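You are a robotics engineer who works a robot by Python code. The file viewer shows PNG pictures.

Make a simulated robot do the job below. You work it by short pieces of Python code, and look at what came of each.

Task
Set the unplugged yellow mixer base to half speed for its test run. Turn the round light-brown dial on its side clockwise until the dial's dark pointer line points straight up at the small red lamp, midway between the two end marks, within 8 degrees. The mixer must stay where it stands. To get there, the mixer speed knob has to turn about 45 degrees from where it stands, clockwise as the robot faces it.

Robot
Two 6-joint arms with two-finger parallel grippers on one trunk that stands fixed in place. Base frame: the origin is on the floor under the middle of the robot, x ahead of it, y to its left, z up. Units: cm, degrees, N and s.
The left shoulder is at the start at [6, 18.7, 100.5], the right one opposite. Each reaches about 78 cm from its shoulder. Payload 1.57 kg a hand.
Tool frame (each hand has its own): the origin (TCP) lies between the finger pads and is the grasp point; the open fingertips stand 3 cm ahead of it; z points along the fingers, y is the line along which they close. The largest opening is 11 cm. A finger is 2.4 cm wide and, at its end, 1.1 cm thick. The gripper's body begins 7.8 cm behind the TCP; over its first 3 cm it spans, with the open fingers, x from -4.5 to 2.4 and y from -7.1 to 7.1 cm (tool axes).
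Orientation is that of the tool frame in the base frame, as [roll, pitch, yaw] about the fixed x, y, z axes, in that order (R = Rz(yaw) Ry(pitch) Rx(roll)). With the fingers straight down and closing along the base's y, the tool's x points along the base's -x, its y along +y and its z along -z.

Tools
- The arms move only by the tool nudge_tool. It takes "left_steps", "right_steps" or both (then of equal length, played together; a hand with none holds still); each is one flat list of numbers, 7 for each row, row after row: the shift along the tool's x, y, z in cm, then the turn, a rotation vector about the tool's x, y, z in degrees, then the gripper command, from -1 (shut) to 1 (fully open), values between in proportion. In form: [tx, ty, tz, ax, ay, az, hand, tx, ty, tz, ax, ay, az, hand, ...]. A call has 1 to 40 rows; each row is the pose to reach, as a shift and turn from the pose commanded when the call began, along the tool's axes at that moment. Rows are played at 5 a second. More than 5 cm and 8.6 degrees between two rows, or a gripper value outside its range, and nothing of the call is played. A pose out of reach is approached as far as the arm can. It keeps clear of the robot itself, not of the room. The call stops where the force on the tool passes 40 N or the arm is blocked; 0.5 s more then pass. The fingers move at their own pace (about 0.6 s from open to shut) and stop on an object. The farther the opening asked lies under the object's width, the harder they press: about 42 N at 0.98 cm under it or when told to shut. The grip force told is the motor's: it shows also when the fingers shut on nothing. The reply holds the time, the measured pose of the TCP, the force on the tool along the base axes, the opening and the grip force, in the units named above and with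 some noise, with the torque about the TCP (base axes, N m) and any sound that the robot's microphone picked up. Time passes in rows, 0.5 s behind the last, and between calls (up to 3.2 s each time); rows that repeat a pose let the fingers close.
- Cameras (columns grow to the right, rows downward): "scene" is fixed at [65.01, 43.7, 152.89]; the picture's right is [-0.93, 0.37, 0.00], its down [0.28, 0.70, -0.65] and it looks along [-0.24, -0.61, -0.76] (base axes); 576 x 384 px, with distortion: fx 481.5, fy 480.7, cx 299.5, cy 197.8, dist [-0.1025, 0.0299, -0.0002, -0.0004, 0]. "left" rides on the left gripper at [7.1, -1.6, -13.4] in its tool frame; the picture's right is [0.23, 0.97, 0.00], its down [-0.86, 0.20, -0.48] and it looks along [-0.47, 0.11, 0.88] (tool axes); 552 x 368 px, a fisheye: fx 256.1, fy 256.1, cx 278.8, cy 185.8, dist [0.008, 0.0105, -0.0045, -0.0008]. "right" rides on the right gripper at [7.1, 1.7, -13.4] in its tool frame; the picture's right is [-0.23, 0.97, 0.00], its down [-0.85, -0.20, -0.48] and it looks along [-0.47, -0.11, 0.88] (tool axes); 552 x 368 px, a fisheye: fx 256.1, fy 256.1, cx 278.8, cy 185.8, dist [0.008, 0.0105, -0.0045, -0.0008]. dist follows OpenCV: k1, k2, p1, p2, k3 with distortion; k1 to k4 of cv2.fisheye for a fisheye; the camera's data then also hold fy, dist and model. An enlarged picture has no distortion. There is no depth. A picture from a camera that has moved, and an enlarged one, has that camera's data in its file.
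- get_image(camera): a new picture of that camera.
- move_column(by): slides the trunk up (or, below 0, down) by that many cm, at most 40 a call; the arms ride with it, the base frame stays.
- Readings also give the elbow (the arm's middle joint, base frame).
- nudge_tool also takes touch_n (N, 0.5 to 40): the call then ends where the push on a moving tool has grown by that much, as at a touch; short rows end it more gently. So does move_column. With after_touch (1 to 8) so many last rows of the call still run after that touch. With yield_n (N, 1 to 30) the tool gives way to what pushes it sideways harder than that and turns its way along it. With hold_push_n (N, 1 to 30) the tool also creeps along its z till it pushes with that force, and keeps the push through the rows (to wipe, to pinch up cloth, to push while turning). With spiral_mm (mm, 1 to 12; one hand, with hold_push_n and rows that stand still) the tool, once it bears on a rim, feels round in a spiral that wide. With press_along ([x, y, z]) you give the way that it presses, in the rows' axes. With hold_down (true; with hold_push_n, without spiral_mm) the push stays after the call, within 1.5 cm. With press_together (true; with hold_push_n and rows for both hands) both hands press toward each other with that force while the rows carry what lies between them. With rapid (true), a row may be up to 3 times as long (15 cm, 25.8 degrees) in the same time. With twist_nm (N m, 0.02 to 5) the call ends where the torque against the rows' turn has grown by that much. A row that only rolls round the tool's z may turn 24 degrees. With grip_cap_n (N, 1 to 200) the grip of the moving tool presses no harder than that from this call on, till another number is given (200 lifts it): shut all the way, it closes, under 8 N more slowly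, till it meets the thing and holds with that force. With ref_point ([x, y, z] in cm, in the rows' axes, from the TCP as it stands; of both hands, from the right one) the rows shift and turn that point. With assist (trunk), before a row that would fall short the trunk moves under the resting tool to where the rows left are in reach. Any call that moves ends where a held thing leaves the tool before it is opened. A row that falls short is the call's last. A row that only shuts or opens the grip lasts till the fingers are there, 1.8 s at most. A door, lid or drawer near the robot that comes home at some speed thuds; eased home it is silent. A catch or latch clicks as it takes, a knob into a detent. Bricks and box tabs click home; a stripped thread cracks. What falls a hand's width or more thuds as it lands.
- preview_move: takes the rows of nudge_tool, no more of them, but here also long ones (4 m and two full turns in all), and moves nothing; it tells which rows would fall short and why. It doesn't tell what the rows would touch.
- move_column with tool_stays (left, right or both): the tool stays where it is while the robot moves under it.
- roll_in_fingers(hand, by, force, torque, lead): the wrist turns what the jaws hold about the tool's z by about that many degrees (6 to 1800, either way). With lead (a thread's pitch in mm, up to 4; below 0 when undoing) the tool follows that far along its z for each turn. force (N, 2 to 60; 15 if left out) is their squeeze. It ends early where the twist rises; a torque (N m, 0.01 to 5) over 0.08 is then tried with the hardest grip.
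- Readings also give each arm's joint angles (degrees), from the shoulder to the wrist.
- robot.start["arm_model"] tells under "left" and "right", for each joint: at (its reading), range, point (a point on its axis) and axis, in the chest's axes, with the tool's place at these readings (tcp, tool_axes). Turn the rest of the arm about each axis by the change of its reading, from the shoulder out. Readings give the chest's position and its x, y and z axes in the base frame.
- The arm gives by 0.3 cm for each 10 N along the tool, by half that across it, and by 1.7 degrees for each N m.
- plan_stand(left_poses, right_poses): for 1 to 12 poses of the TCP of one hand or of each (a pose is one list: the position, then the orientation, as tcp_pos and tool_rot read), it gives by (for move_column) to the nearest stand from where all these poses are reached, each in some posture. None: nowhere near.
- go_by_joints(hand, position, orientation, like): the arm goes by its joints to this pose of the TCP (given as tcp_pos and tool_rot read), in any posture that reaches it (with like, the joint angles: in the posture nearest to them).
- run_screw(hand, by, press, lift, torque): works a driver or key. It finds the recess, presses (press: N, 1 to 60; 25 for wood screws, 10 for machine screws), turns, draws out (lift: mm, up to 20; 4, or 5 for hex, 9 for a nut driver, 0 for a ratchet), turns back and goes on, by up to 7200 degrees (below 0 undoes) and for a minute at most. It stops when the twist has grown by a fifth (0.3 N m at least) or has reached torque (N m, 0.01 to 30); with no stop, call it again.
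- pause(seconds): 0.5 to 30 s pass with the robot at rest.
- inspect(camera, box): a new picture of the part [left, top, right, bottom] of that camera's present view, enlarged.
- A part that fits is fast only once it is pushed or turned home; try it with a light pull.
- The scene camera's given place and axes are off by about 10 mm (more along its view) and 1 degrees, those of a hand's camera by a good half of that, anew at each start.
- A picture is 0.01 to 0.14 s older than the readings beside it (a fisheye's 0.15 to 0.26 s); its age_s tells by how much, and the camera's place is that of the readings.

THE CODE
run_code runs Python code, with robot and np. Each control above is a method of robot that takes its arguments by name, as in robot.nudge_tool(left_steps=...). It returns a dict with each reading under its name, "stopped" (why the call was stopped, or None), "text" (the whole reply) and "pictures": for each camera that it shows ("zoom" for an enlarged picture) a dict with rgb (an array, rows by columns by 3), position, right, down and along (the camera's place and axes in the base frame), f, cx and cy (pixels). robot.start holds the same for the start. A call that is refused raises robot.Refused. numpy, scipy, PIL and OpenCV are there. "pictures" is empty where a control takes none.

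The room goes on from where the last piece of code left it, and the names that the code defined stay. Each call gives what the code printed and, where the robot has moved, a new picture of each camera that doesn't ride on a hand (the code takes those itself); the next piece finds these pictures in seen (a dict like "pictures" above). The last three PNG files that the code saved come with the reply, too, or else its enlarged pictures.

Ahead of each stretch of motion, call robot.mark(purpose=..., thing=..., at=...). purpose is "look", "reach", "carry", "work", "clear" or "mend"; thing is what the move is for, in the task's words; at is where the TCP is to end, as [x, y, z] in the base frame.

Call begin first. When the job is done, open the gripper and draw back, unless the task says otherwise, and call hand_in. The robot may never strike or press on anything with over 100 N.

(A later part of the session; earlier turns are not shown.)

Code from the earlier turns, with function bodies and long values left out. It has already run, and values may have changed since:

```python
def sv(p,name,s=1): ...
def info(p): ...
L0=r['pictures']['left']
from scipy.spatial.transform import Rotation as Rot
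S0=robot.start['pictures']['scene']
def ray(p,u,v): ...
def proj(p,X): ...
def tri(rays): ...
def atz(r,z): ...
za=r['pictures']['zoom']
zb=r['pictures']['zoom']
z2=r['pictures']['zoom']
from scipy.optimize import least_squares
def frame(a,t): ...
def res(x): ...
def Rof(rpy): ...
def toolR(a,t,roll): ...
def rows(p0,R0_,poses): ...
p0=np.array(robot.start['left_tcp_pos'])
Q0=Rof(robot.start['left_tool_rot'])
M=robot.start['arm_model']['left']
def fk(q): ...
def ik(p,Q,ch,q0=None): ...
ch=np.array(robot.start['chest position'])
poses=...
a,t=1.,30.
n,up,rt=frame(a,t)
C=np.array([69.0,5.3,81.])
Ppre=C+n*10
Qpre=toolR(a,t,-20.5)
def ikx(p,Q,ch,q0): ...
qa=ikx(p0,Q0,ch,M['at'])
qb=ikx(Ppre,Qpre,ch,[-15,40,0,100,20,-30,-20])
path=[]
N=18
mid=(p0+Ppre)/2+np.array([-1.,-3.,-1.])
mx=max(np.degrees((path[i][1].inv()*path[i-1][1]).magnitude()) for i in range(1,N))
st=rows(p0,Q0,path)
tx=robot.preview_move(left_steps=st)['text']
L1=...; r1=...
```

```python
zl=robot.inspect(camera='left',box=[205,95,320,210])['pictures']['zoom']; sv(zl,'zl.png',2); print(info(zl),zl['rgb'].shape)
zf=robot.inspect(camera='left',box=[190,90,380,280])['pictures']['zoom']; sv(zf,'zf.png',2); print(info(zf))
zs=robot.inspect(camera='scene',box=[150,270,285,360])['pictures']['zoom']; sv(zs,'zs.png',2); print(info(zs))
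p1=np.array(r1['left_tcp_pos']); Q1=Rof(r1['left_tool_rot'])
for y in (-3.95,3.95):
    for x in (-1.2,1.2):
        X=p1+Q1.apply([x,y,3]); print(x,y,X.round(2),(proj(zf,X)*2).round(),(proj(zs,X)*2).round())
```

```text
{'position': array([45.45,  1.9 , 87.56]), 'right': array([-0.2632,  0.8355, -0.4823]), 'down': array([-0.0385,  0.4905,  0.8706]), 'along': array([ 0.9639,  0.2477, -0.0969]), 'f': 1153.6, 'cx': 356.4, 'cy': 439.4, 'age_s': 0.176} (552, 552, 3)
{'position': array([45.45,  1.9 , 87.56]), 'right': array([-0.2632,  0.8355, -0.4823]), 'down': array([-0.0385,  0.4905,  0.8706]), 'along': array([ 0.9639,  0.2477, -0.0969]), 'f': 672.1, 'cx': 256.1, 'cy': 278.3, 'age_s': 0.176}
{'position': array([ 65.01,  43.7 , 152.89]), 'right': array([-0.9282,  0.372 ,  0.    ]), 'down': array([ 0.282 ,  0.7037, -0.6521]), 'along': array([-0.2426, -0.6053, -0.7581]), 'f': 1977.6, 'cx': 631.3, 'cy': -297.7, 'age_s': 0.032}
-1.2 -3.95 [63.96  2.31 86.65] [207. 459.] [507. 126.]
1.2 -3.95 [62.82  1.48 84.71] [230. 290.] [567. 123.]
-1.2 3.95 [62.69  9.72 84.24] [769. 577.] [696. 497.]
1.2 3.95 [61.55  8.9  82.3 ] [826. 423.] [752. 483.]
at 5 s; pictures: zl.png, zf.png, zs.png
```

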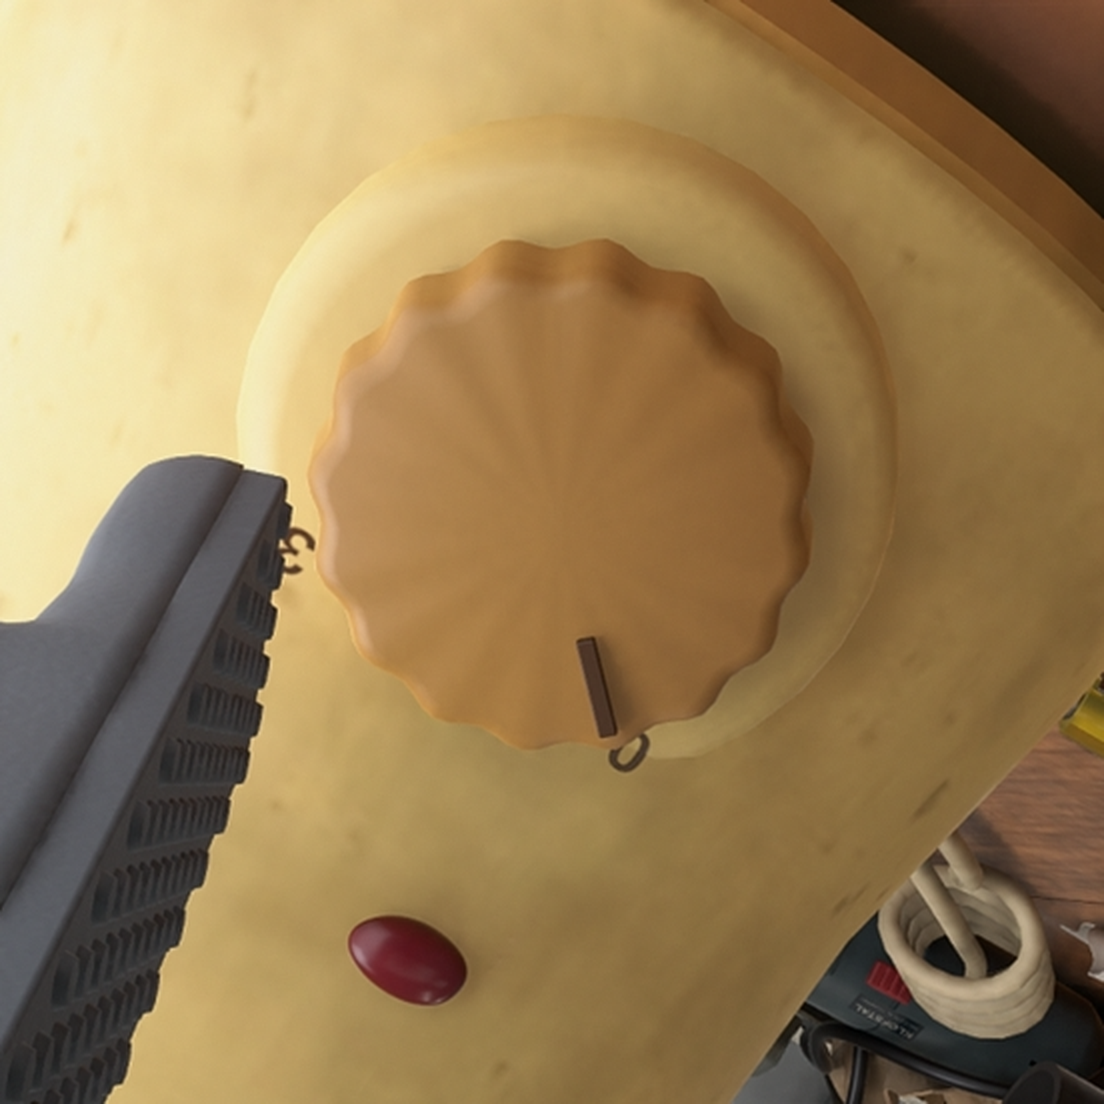

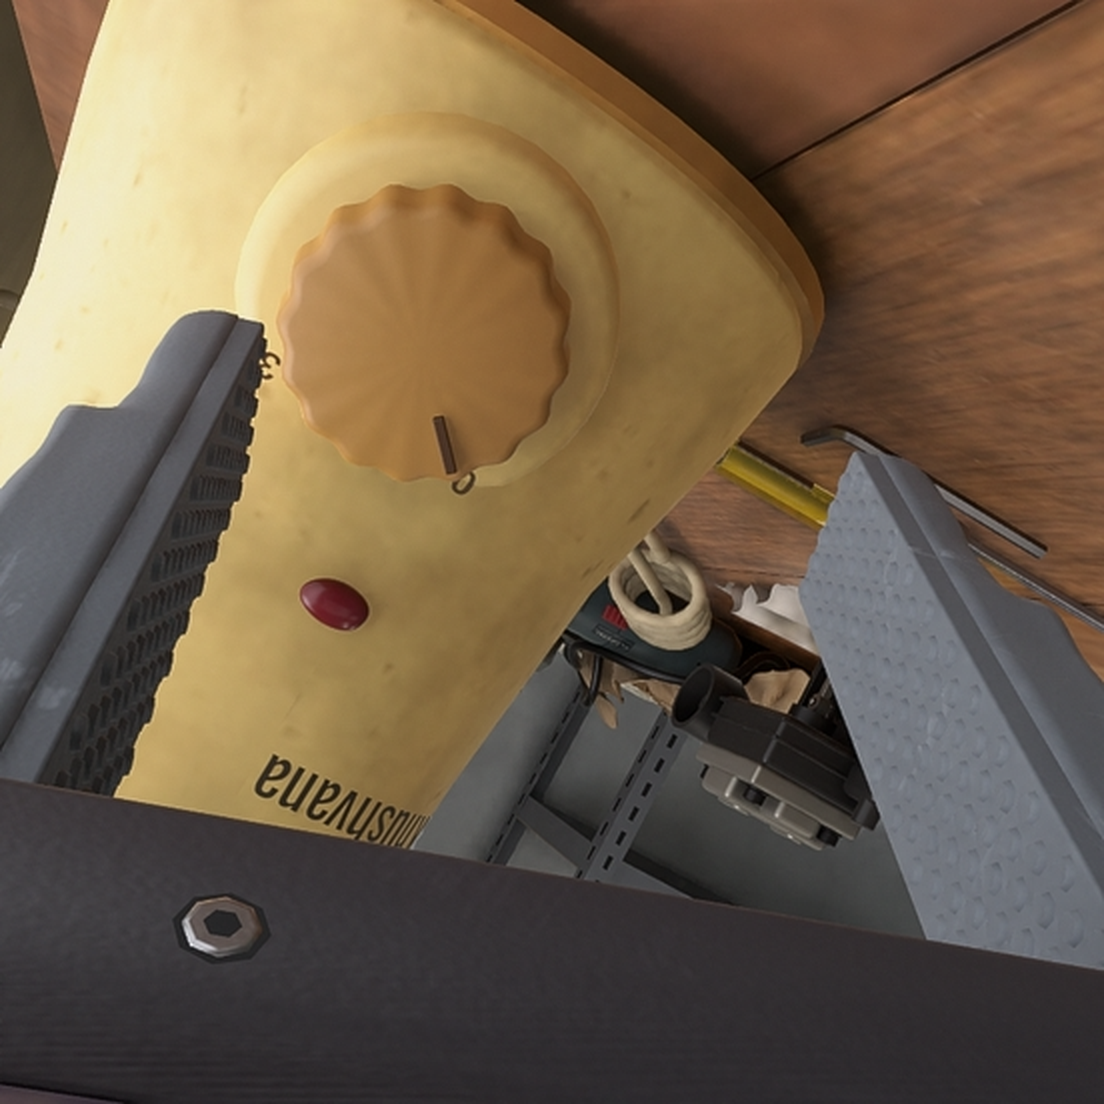

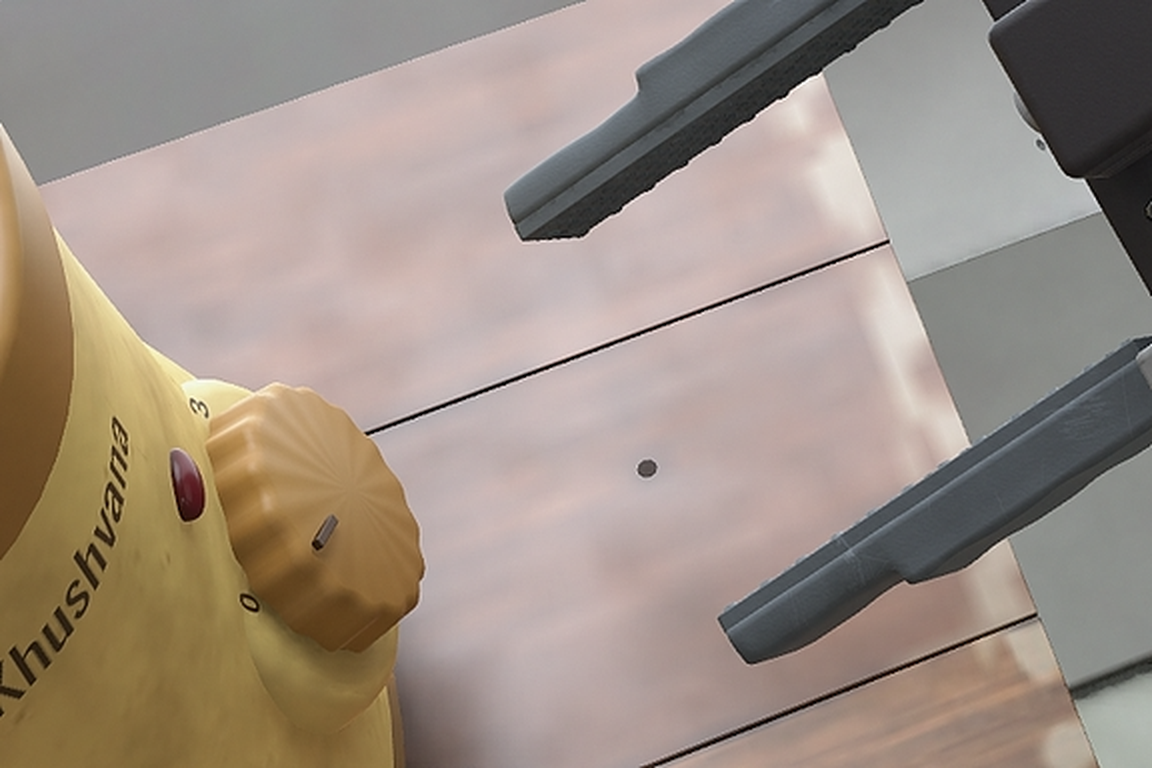

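```python
zh=robot.inspect(camera='scene',box=[370,170,520,360])['pictures']['zoom']
zr=robot.inspect(camera='scene',box=[200,65,320,145])['pictures']['zoom']; sv(zr,'zr.png',2)
zt=robot.inspect(camera='left',box=[280,20,450,170])['pictures']['zoom']; sv(zt,'zt.png',2)
zrf=robot.inspect(camera='right',box=[170,90,400,230])['pictures']['zoom']; sv(zrf,'zrf.png',2)
pr=np.array(r1['right_tcp_pos']); Qr=Rof(r1['right_tool_rot'])
for y in (-5.5,5.5):
    for x in (-1.2,1.2):
        X=pr+Qr.apply([x,y,3]); print(x,y,(proj(zr,X)*2).round(),(proj(zrf,X)*2).round(),(proj(zh,p0+Q0.apply([x,y,3]))*2).round())
```

```text
-1.2 -5.5 [451. 128.] [226. 724.] [308. 288.]
1.2 -5.5 [584.  96.] [174. 602.] [383. 263.]
-1.2 5.5 [666. 517.] [857. 593.] [520. 628.]
1.2 5.5 [810. 480.] [845. 454.] [602. 595.]
at 5 s; pictures: zr.png, zt.png, zrf.png
```

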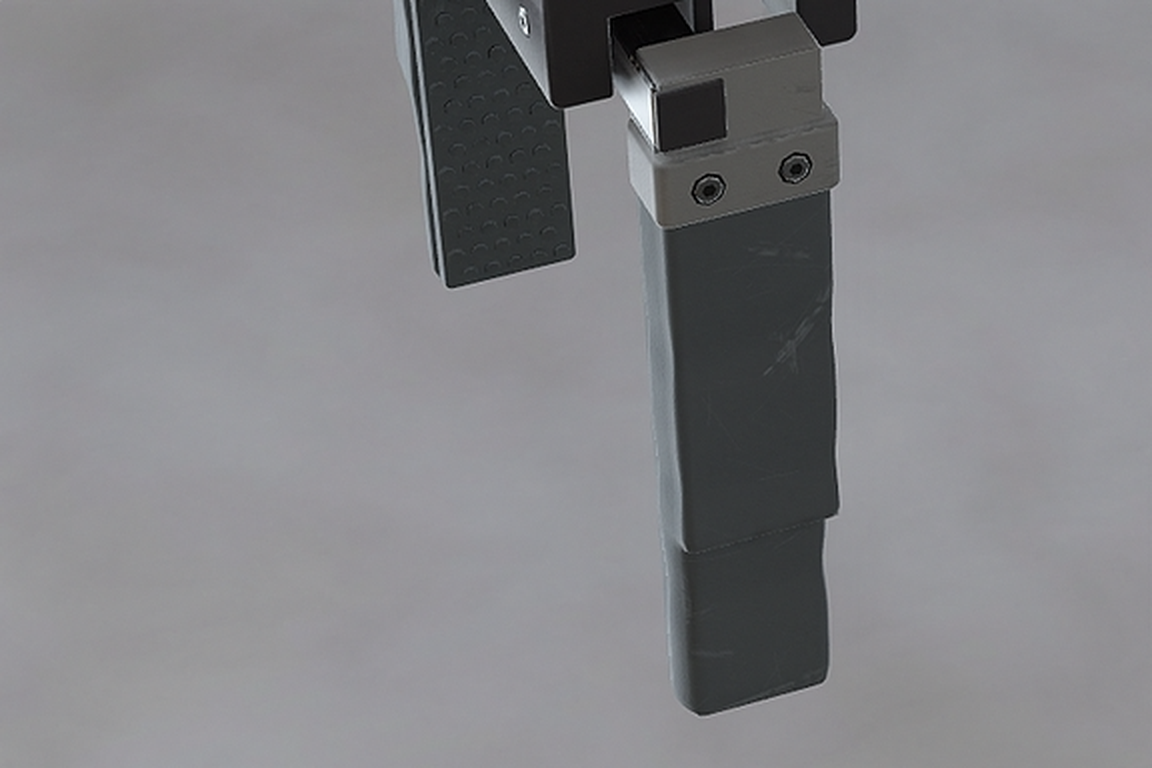

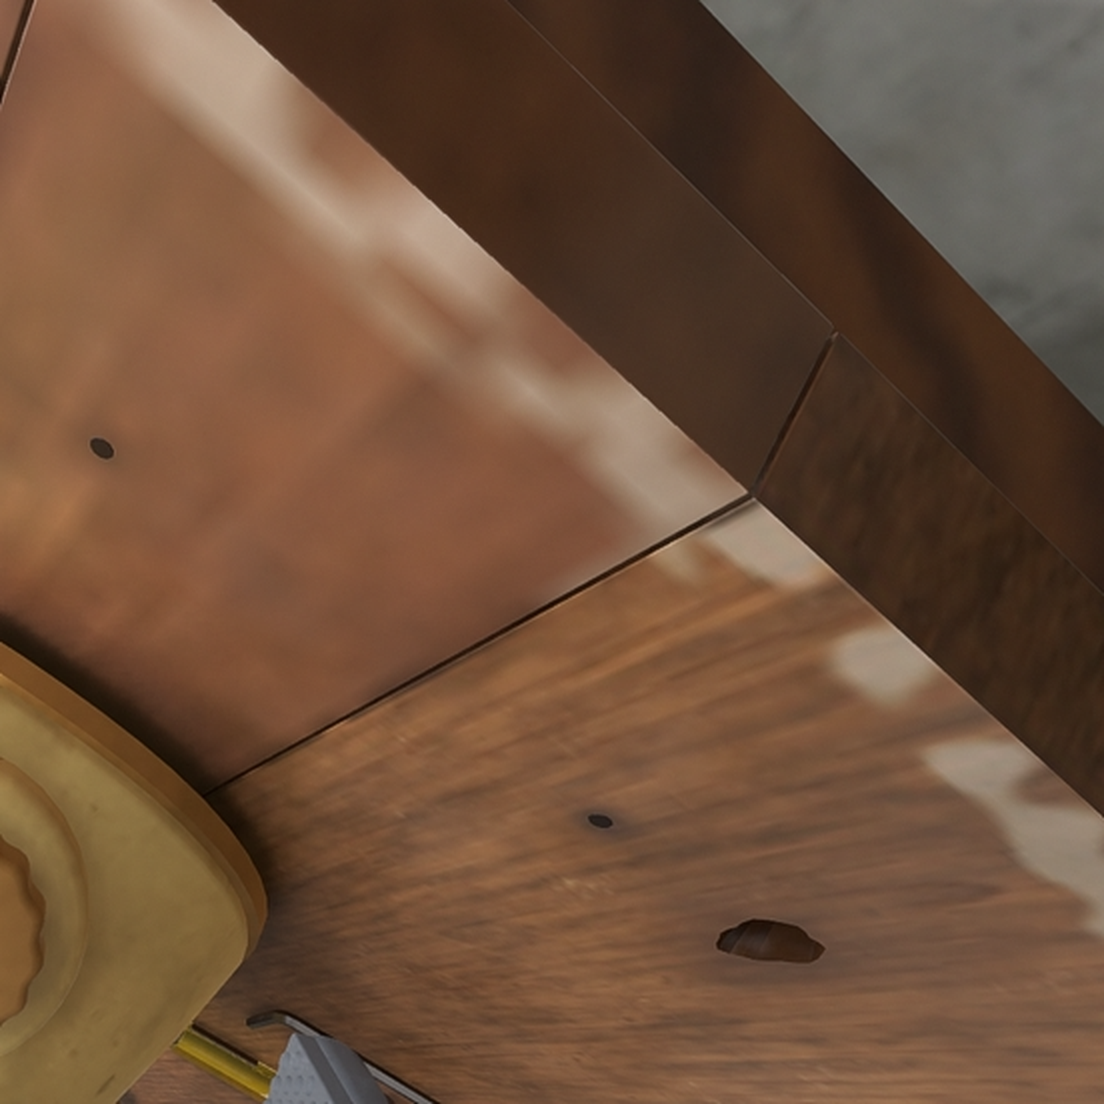

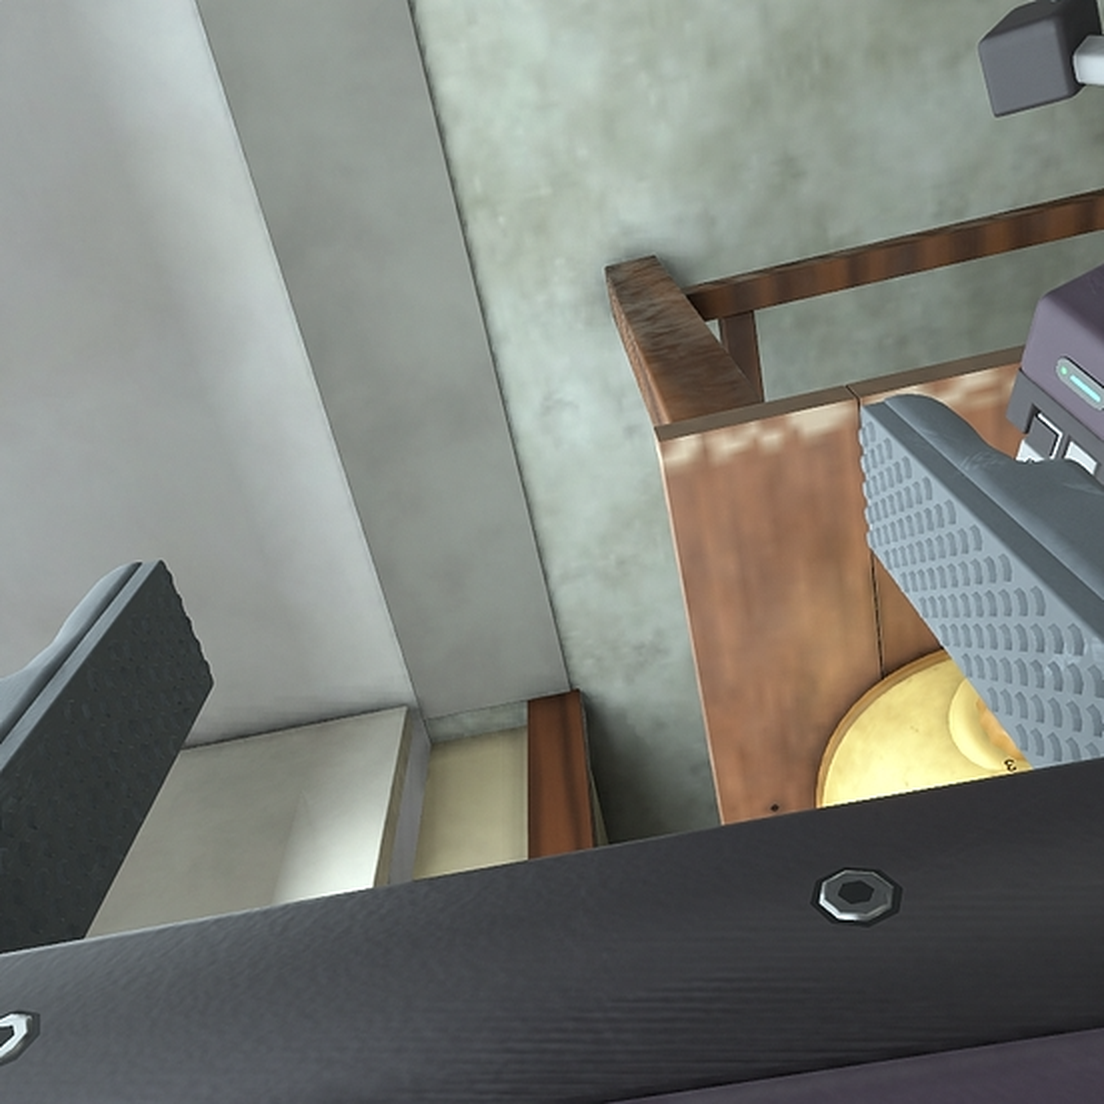

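```python
def corr(p,e):
    A=np.c_[p['right'],p['down'],p['along']]; q=dict(p)
    q['position']=p['position']+A@e[:3]; B=A@Rot.from_rotvec(np.radians(e[3:6])).as_matrix()
    q['right'],q['down'],q['along']=B.T; return q
# (cam idx, picture, scale, uv, point, sigma in base px)
known=[(1,zf,2,(262,323),(p1,Q1,1.2,-3.95)),(1,zf,2,(855,452),(p1,Q1,1.2,3.95)),(1,zf,2,(800,594),(p1,Q1,-1.2,3.95)),
 (1,L0,2,(422,277),(p0,Q0,1.2,-5.5)),(1,L0,2,(723,342),(p0,Q0,1.2,5.5)),(1,L0,2,(702,396),(p0,Q0,-1.2,5.5)),(1,zb,1.5,(510,125),(p0,Q0,-1.2,-5.5)),
 (0,zs,2,(522,240),(p1,Q1,-1.2,-3.95)),(0,zs,2,(583,236),(p1,Q1,1.2,-3.95)),(0,zs,2,(719,617),(p1,Q1,-1.2,3.95)),
 (0,zh,2,(311,347),(p0,Q0,-1.2,-5.5)),(0,zh,2,(531,692),(p0,Q0,-1.2,5.5)),
 (0,zr,2,(447,289),(pr,Qr,-1.2,-5.5)),(0,zr,2,(576,258),(pr,Qr,1.2,-5.5)),
 (2,zrf,2,(162,560),(pr,Qr,1.2,-5.5)),(2,zrf,2,(214,683),(pr,Qr,-1.2,-5.5)),(2,zrf,2,(862,406),(pr,Qr,1.2,5.5)),(2,zrf,2,(870,548),(pr,Qr,-1.2,5.5))]
feat={'c':[(1,zl,2,(553,528)),(0,z2,2,(612,342))],'pi':[(1,zl,2,(586,641)),(0,z2,2,(582,405))],'po':[(1,zl,2,(608,736)),(0,z2,2,(548,461))],
 '0':[(1,zl,2,(629,752)),(0,z2,2,(390,595))],'3':[(1,zl,2,(293,551)),(0,z2,2,(279,160)),(2,za,1.5,(419,497))],
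 'n1':[(1,zt,2,(102,448)),(0,zs,2,(647,468))],'n2':[(1,zt,2,(600,821)),(2,za,1.5,(646,100)),(1,zb,1.5,(527,144))],
 'hole':[(1,zt,2,(770,941)),(2,za,1.5,(777,68)),(1,zb,1.5,(643,162))],'s1':[(0,zs,2,(889,241)),(2,zrf,2,(858,398))],
 's2':[(0,zs,2,(1037,615)),(1,zt,2,(752,496))],'cor':[(0,S0,1,(239.5,263.5)),(1,L0,2,(246,252)),(2,zrf,2,(659,441))],
 'n3':[(2,za,1.5,(105,553)),(1,L1,2,(406,131))]}
names=list(feat); tab=['n1','n2','hole','s1','s2','cor','n3']
X0=[tri([ray(p,u/s,v/s) for _,p,s,(u,v) in feat[k]])[0] for k in names]
def rr(ci,p,s,uv,X,E,sig):
    o,d=ray(corr(p,E[ci]),uv[0]/s,uv[1]/s); v=X-o; L=np.linalg.norm(v)
    return np.cross(v,d)/np.hypot(sig,L*(0.001 if ci==0 else 0.002))
def res(x):
    E=x[:18].reshape(3,6); Xs=x[19:].reshape(-1,3); o=[E[0]/[.8,.8,1.5,.8,.8,.8],E[1]/[.4,.4,.7,.5,.5,.5],E[2]/[.4,.4,.7,.5,.5,.5]]
    for ci,p,s,uv,(P,Q,xx,yy) in known: o.append(rr(ci,p,s,uv,P+Q.apply([xx,yy,3]),E,0.1 if ci==0 else 0.05))
    for k,X in zip(names,Xs):
        for ci,p,s,uv in feat[k]: o.append(rr(ci,p,s,uv,X,E,0.04))
        if k in tab:o.append([(X[2]-x[18])/0.05])
    return np.concatenate(o)
s=least_squares(res,np.r_[np.zeros(18),75.5,np.ravel(X0)],loss='soft_l1'); E=s.x[:18].reshape(3,6); F=dict(zip(names,s.x[19:].reshape(-1,3)))
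print(E.round(2),s.x[18],s.cost,np.abs(s.fun).max())
for k in F: print(k,F[k].round(2))
zlc=corr(zl,E[1]); z2c=corr(z2,E[0])
lamp=tri([ray(zlc,408/2,960/2),ray(z2c,245/2,332/2)]); print('lamp',lamp); lamp=lamp[0]
print('0-3',F['0']-F['3'], 'ptr',F['po']-F['pi'])
```

```text
[[-0.41 -0.88 -0.94  1.07  0.26  0.63]
 [-0.51 -0.2  -0.17 -0.15 -0.11  0.03]
 [-0.05  0.47  0.66 -0.58  0.2  -0.35]] 76.11840648903822 26.023173976142942 4.718307324105765
c [68.44  4.01 83.16]
pi [68.78  4.92 83.92]
po [69.13  5.67 84.61]
0 [70.65  6.24 84.45]
3 [70.66  1.95 84.44]
n1 [62.77  2.08 76.13]
n2 [62.46 12.52 76.13]
hole [62.25 16.59 76.11]
s1 [56.22 -1.18 76.12]
s2 [56.24  8.29 76.12]
cor [56.26 -9.8  76.1 ]
n3 [77.05 -7.05 76.12]
lamp (array([70.987081  ,  5.27823091, 87.66969068]), [0.00952186546552803, 0.009521865465538909])
0-3 [-0.00838059  4.29523449  0.00856764] ptr [0.35368626 0.75403305 0.68296948]
at 5 s; pictures: none, as the robot has not moved
```

```python
obsF=[(zlc,k,q) for k,q in {0:(620,745),1:(525,748),2:(437,717),3:(362,655),4:(320,570),13:(808,555),14:(770,650),15:(705,713)}.items()]+\
 [(z2c,k,q) for k,q in {0:(515,510),1:(436,405),2:(390,294),3:(385,192),5:(452,106),6:(515,116),7:(592,163),8:(665,235),9:(728,325),10:(768,430),11:(780,520),12:(767,592),14:(682,615),15:(605,582)}.items()]
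obsB=[(zlc,k,q) for k,q in {7:(410,280),8:(505,242),9:(605,240),10:(697,277),11:(775,348)}.items()]+[(z2c,k,q) for k,q in {13:(630,706),14:(568,702),15:(490,660)}.items()]
def res2(x):
    n,up,rt=frame(x[3],x[4]); c=x[:3]; o=[]
    for obs,r_,h in ((obsF,x[6],x[7]),(obsB,x[8],x[9])):
        for p,k,q in obs:
            th=np.radians(x[5]+22.5*k); X=c-n*h+r_*(np.cos(th)*up+np.sin(th)*rt); oo,d=ray(p,q[0]/2,q[1]/2); o.append(np.cross(X-oo,d))
    o.append(c-F['c']); return np.concatenate(o)
s2=least_squares(res2,np.r_[F['c'],0,25,-45,2.5,.3,2.7,2]); print(s2.x.round(2),np.abs(s2.fun).mean(),np.abs(s2.fun).max())
n,up,rt=frame(*s2.x[3:5]); C=s2.x[:3]
for k,X in list(F.items())[:5]+[('lamp',lamp)]:
    v=X-C; print(k,round(v@n,2),round(v@up,2),round(v@rt,2),round(np.degrees(np.arctan2(v@rt,v@up)),1))
```

```text
[ 68.43   4.04  83.14  -1.24  28.35 -45.36   2.59   0.28   2.63   1.43] 0.02148794570802219 0.10261131938962365
c 0.0 0.03 0.03 45.4
pi 0.04 0.87 -0.87 -45.0
po 0.04 1.65 -1.61 -44.4
0 -1.38 2.23 -2.16 -44.1
3 -1.31 2.18 2.14 44.5
lamp -0.13 5.22 -1.18 -12.8
at 5 s; pictures: none, as the robot has not moved
```

```python
from scipy.spatial.transform import Slerp
a,t=-0.5,27.5; n,up,rt=frame(a,t)
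P2=C+n*4.5; Q2=toolR(a,t,-22.5)
sl=Slerp([0,1],Rot.concatenate([Q1,Q2])); N=7; path=[]
for i in range(1,N+1):
    s_=i/N; s_=s_*s_*(3-2*s_); path.append((p1+(P2-p1)*s_,sl(s_),0.4-0.13*s_))
st=rows(p1,Q1,path); tx=robot.preview_move(left_steps=st)['text']; print(tx)
if 'every row' in tx:
    robot.mark(purpose='reach',thing='mixer speed dial',at=[float(v) for v in C+n*1.85])
    r2=robot.nudge_tool(left_steps=st); print(r2['text'],P2,Q2.as_euler('xyz',degrees=True))
    p2=np.array(r2['left_tcp_pos']); Q2m=Rof(r2['left_tool_rot'])
    zl2=robot.inspect(camera='left',box=[190,80,380,270])['pictures']['zoom']; sv(zl2,'zl2.png',2)
    zs2=robot.inspect(camera='scene',box=[140,290,260,370])['pictures']['zoom']; sv(zs2,'zs2.png',2)
    for k in ['c','pi','po','0','3']: print(k,(2*proj(corr(zl2,E[1]),F[k])).round(),(2*proj(corr(zs2,E[0]),F[k])).round())
    w=r2['left_grip_width']/2
    for y in (-w,w):
        for x in (-1.2,1.2):
            X=p2+Q2m.apply([x,y,3]); print(x,y,(proj(corr(zl2,E[1]),X)*2).round(),(proj(corr(zs2,E[0]),X)*2).round())
```

```text
every row is in reach
time_s: 6.6
left_tcp_pos: [64.47, 3.88, 85.48]
left_tool_rot: [-144.0, 55.3, -138.0]
left_wrist_force: [-0.3, 0.3, 0.8]
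left_torque: [0.04, 0.0, -0.01]
left_grip_width: 6.99
left_finger_force: 0.0
left_joint angles: [-22.2, 49.4, 0.0, 99.5, 36.4, -35.2, 2.0]
left_elbow: [27.87, 9.61, 116.66]
right_tcp_pos: [47.56, -14.36, 110.04]
right_tool_rot: [-180.0, -0.2, 180.0]
right_wrist_force: [0.1, 0.2, -0.3]
right_torque: [-0.01, 0.02, -0.03]
right_grip_width: 11.0
right_finger_force: 0.1
right_joint angles: [-6.2, 37.5, 0.0, 28.3, 0.0, 114.2, 6.3]
right_elbow: [25.93, -16.57, 121.02]
left joints allow a turn about the tool's z of: [170.0, -170.0]
trunk travel left (down, up): [-53.3, 45.7]
chest position: [0.21, 0.03, 100.43]
chest axes: [[1.0, 0.0, -0.0019], [0.0, 1.0, 0.0003], [0.0019, -0.0003, 1.0]] [64.43395189  4.00475515 85.2169613 ] [-143.67935106   55.0338887  -137.60617185]
c [560. 477.] [488. 360.]
pi [576. 553.] [473. 392.]
po [585. 615.] [456. 420.]
0 [588. 616.] [376. 487.]
3 [369. 476.] [320. 270.]
-1.2 -3.495 [280. 556.] [425. 131.]
1.2 -3.495 [307. 392.] [490. 124.]
-1.2 3.495 [766. 656.] [615. 492.]
1.2 3.495 [822. 505.] [676. 474.]
at 7 s; pictures: scene, zl2.png, zs2.png
```

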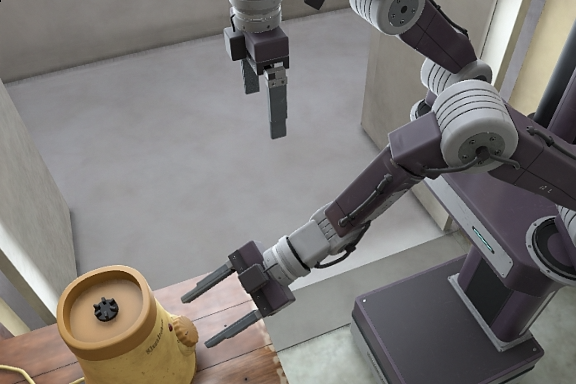

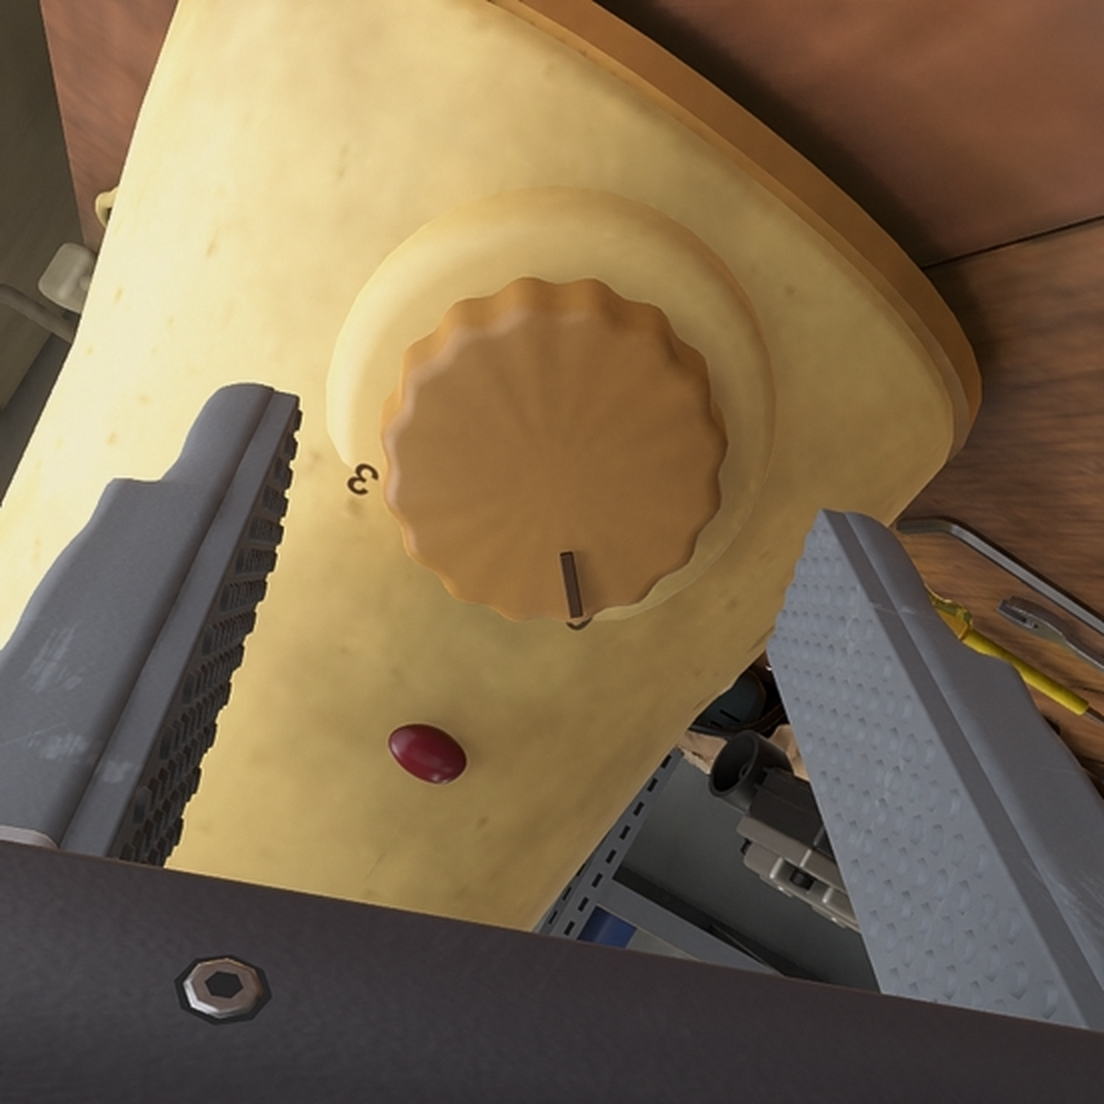

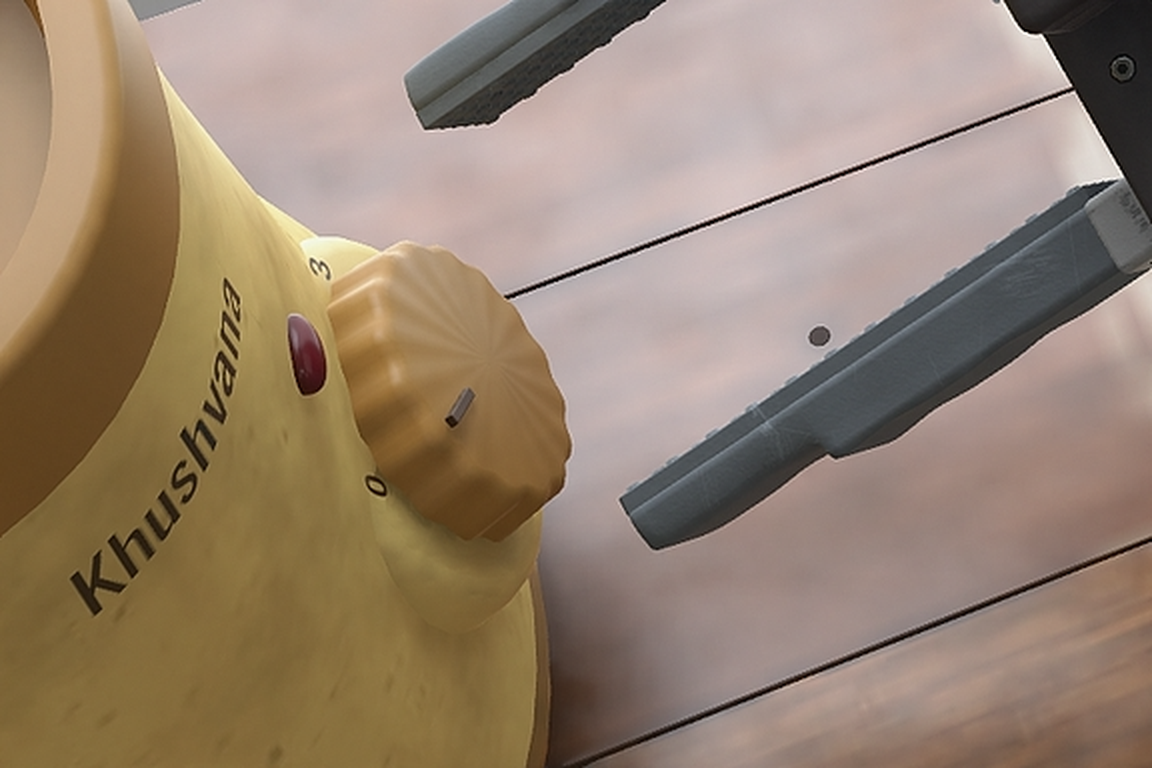

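```python
C=C+np.array([0,-0.09,0.05]); Pg=C+n*1.85
d=Q2m.inv().apply(Pg-p2); print(d)
path=[(p2+(Pg-p2)*s_,Q2m,0.27) for s_ in (0.17,0.35,0.53,0.71,0.87,1.0)]
r3=robot.nudge_tool(left_steps=rows(p2,Q2m,path),touch_n=3); 
def show(r): print(r['stopped'],{k:r[k] for k in r if k.startswith('left_') and 'elbow' not in k},[l for l in r['text'].split('\n') if 'sound' in l or 'heard' in l or 'click' in l])
show(r3); print(Pg)
p3=np.array(r3['left_tcp_pos'])
if r3['stopped'] is None and np.linalg.norm(p3-Pg)<0.3:
    r4=robot.nudge_tool(left_steps=[0,0,0,0,0,0,-1],grip_cap_n=20); show(r4)
zl3=robot.inspect(camera='left',box=[190,80,380,270])['pictures']['zoom']; sv(zl3,'zl3.png',2)
zs3=robot.inspect(camera='scene',box=[140,290,260,370])['pictures']['zoom']; sv(zs3,'zs3.png',2)
```

```text
[0.18095829 0.11009762 2.71640436]
None {'left_tcp_pos': [66.82, 3.93, 84.0], 'left_tool_rot': [-144.0, 55.3, -138.0], 'left_wrist_force': [0.5, -0.7, 0.7], 'left_torque': [0.0, -0.02, -0.03], 'left_grip_width': 6.99, 'left_finger_force': 0.1, 'left_joint angles': [-21.0, 54.3, 0.0, 92.2, 36.7, -32.9, 0.4]} []
[66.7844411   3.93526756 84.04332748]
None {'left_tcp_pos': [66.77, 3.97, 83.99], 'left_tool_rot': [-143.6, 55.4, -137.6], 'left_wrist_force': [-2.8, 0.4, -0.9], 'left_mean force': [-0.82, -0.4, 0.69], 'left_torque': [-0.14, -0.14, -0.21], 'left_grip_width': 5.19, 'left_finger_force': 18.1, 'left_joint angles': [-21.0, 54.5, 0.0, 92.4, 36.3, -33.5, 0.9]} []
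at 10 s; pictures: scene, zl3.png, zs3.png
```

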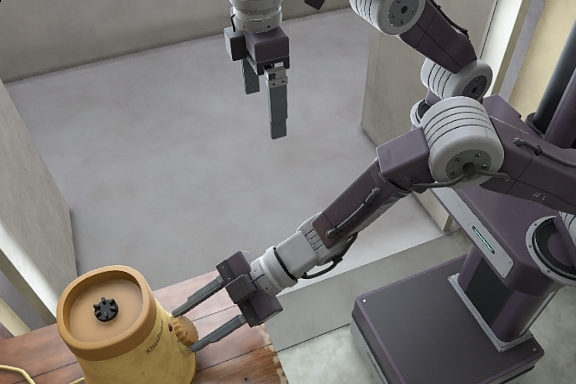

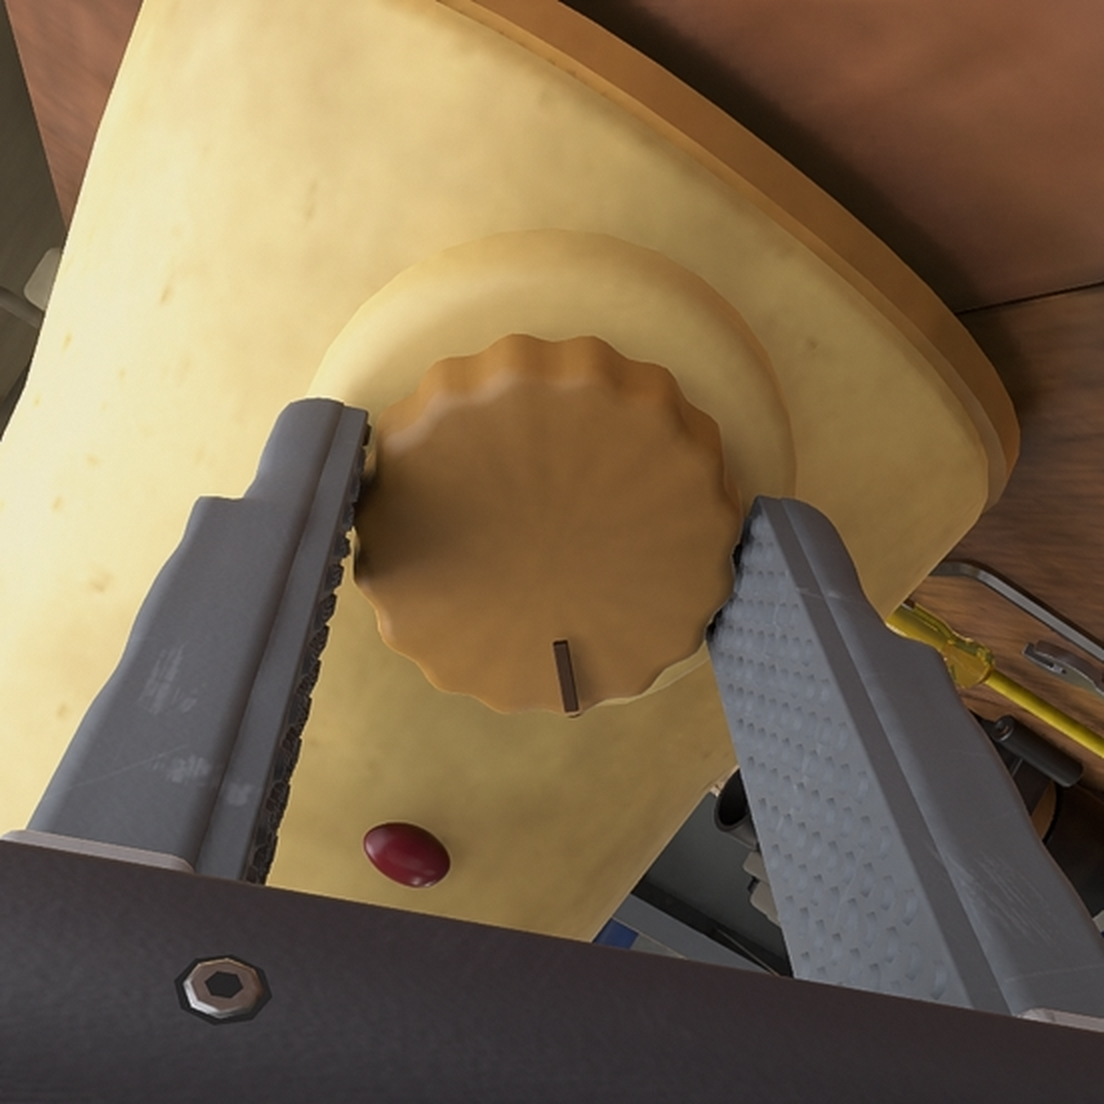

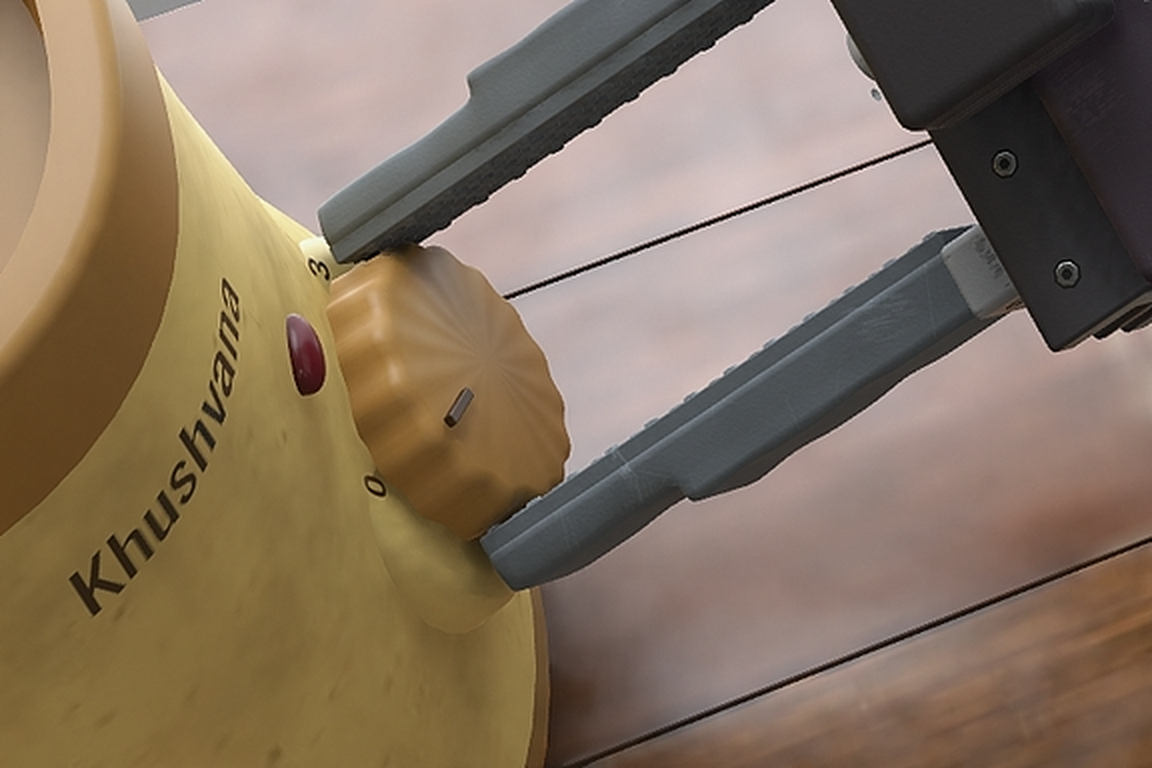

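```python
N=10; st=[]
for i in range(1,N+1):
    s_=i/N; s_=s_*s_*(3-2*s_); st+=[0,0,0,0,0,45*s_,-1]
tx=robot.preview_move(left_steps=st)['text']; print(tx)
if 'every row' in tx:
    robot.mark(purpose='work',thing='mixer speed dial',at=[float(v) for v in Pg])
    r5=robot.nudge_tool(left_steps=st,twist_nm=0.8); show(r5); print(r5['text'][-300:])
zl4=robot.inspect(camera='left',box=[190,80,380,270])['pictures']['zoom']; sv(zl4,'zl4.png',2)
zs4=robot.inspect(camera='scene',box=[140,290,260,370])['pictures']['zoom']; sv(zs4,'zs4.png',2)
```

```text
every row is in reach
None {'left_tcp_pos': [66.79, 3.94, 83.99], 'left_tool_rot': [143.7, 55.1, 138.4], 'left_wrist_force': [0.1, 1.7, -0.1], 'left_torque': [-0.28, 0.24, -0.31], 'left_grip_width': 5.19, 'left_finger_force': 18.5, 'left_joint angles': [-20.9, 54.2, 0.0, 92.4, 36.2, -32.9, -44.0]} ['heard: click']
0.0, 28.3, 0.0, 114.2, 6.3]
right_elbow: [25.93, -16.57, 121.02]
left joints allow a turn about the tool's z of: [130.0, -210.0]
trunk travel left (down, up): [-53.3, 45.7]
chest position: [0.22, 0.04, 100.43]
chest axes: [[1.0, 0.0, -0.0019], [0.0, 1.0, 0.0002], [0.0019, -0.0002, 1.0]]
heard: click
at 12 s; pictures: scene, zl4.png, zs4.png
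```

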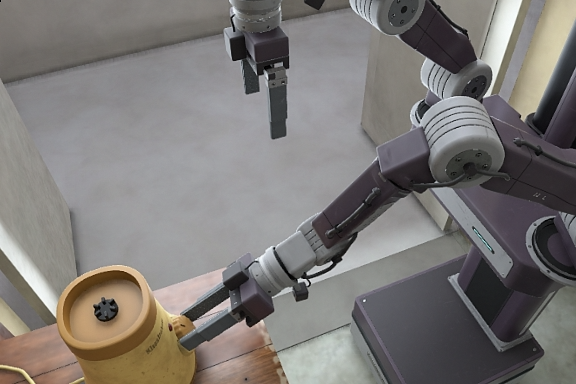

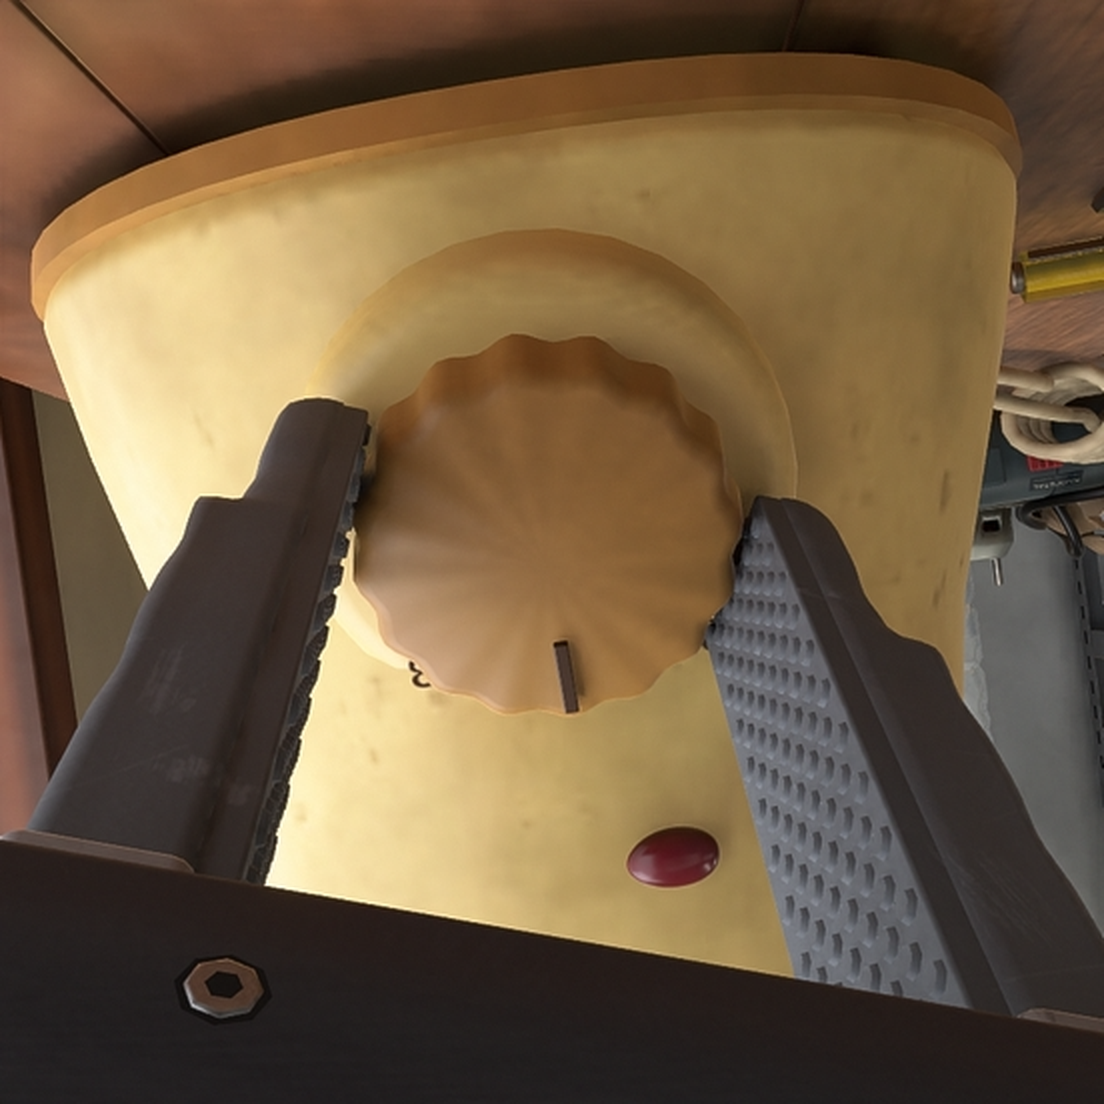

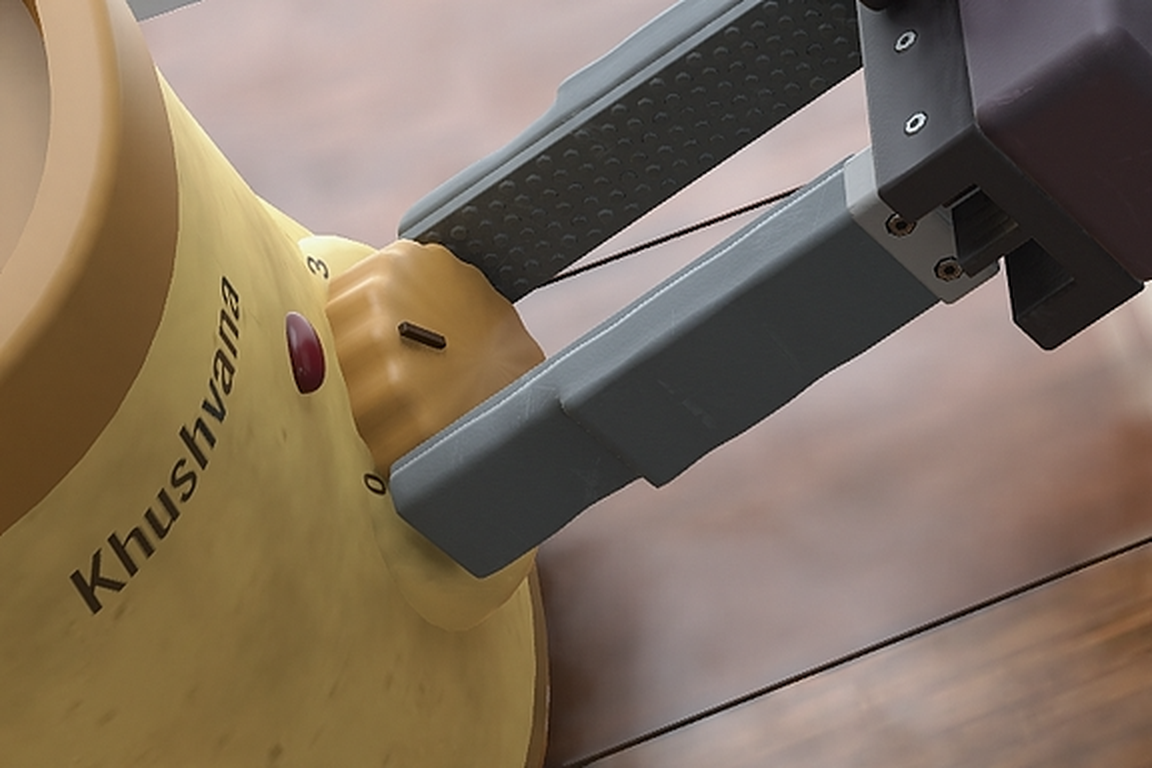

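```python
def onface(p,ci,u,v,h=0.04):
    o,d=ray(corr(p,E[ci]),u/2,v/2); return o+d*((C+n*h-o)@n)/(d@n)
def ang(p,ci,i,o):
    v=onface(p,ci,*o)-onface(p,ci,*i); return round(float(np.degrees(np.arctan2(v@rt,v@up))),1)
a0=ang(zl3,1,(560.5,643),(572,711)); a1=ang(zl4,1,(561,643),(572.5,712)); print(a0,a1,ang(zs4,0,(445,342),(404,326)))
if abs(a1)<3:
    Pb=Pg+n*12
    robot.mark(purpose='clear',thing='mixer speed dial',at=[float(v) for v in Pb])
    r6=robot.nudge_tool(left_steps=[0,0,0,0,0,0,0.35]); show(r6)
    zl5=robot.inspect(camera='left',box=[190,80,380,270])['pictures']['zoom']; sv(zl5,'zl5.png',2)
    zs5=robot.inspect(camera='scene',box=[140,290,260,370])['pictures']['zoom']; sv(zs5,'zs5.png',2)
```

```text
-44.5 0.4 -0.3
None {'left_tcp_pos': [66.79, 3.95, 84.0], 'left_tool_rot': [143.7, 55.1, 138.4], 'left_wrist_force': [-0.4, -0.5, 0.6], 'left_mean force': [-0.13, -0.15, -0.2], 'left_torque': [-0.01, 0.01, 0.02], 'left_grip_width': 7.4, 'left_finger_force': 0.0, 'left_joint angles': [-20.9, 54.2, 0.0, 92.4, 36.3, -32.8, -44.1]} []
at 13 s; pictures: scene, zl5.png, zs5.png
```

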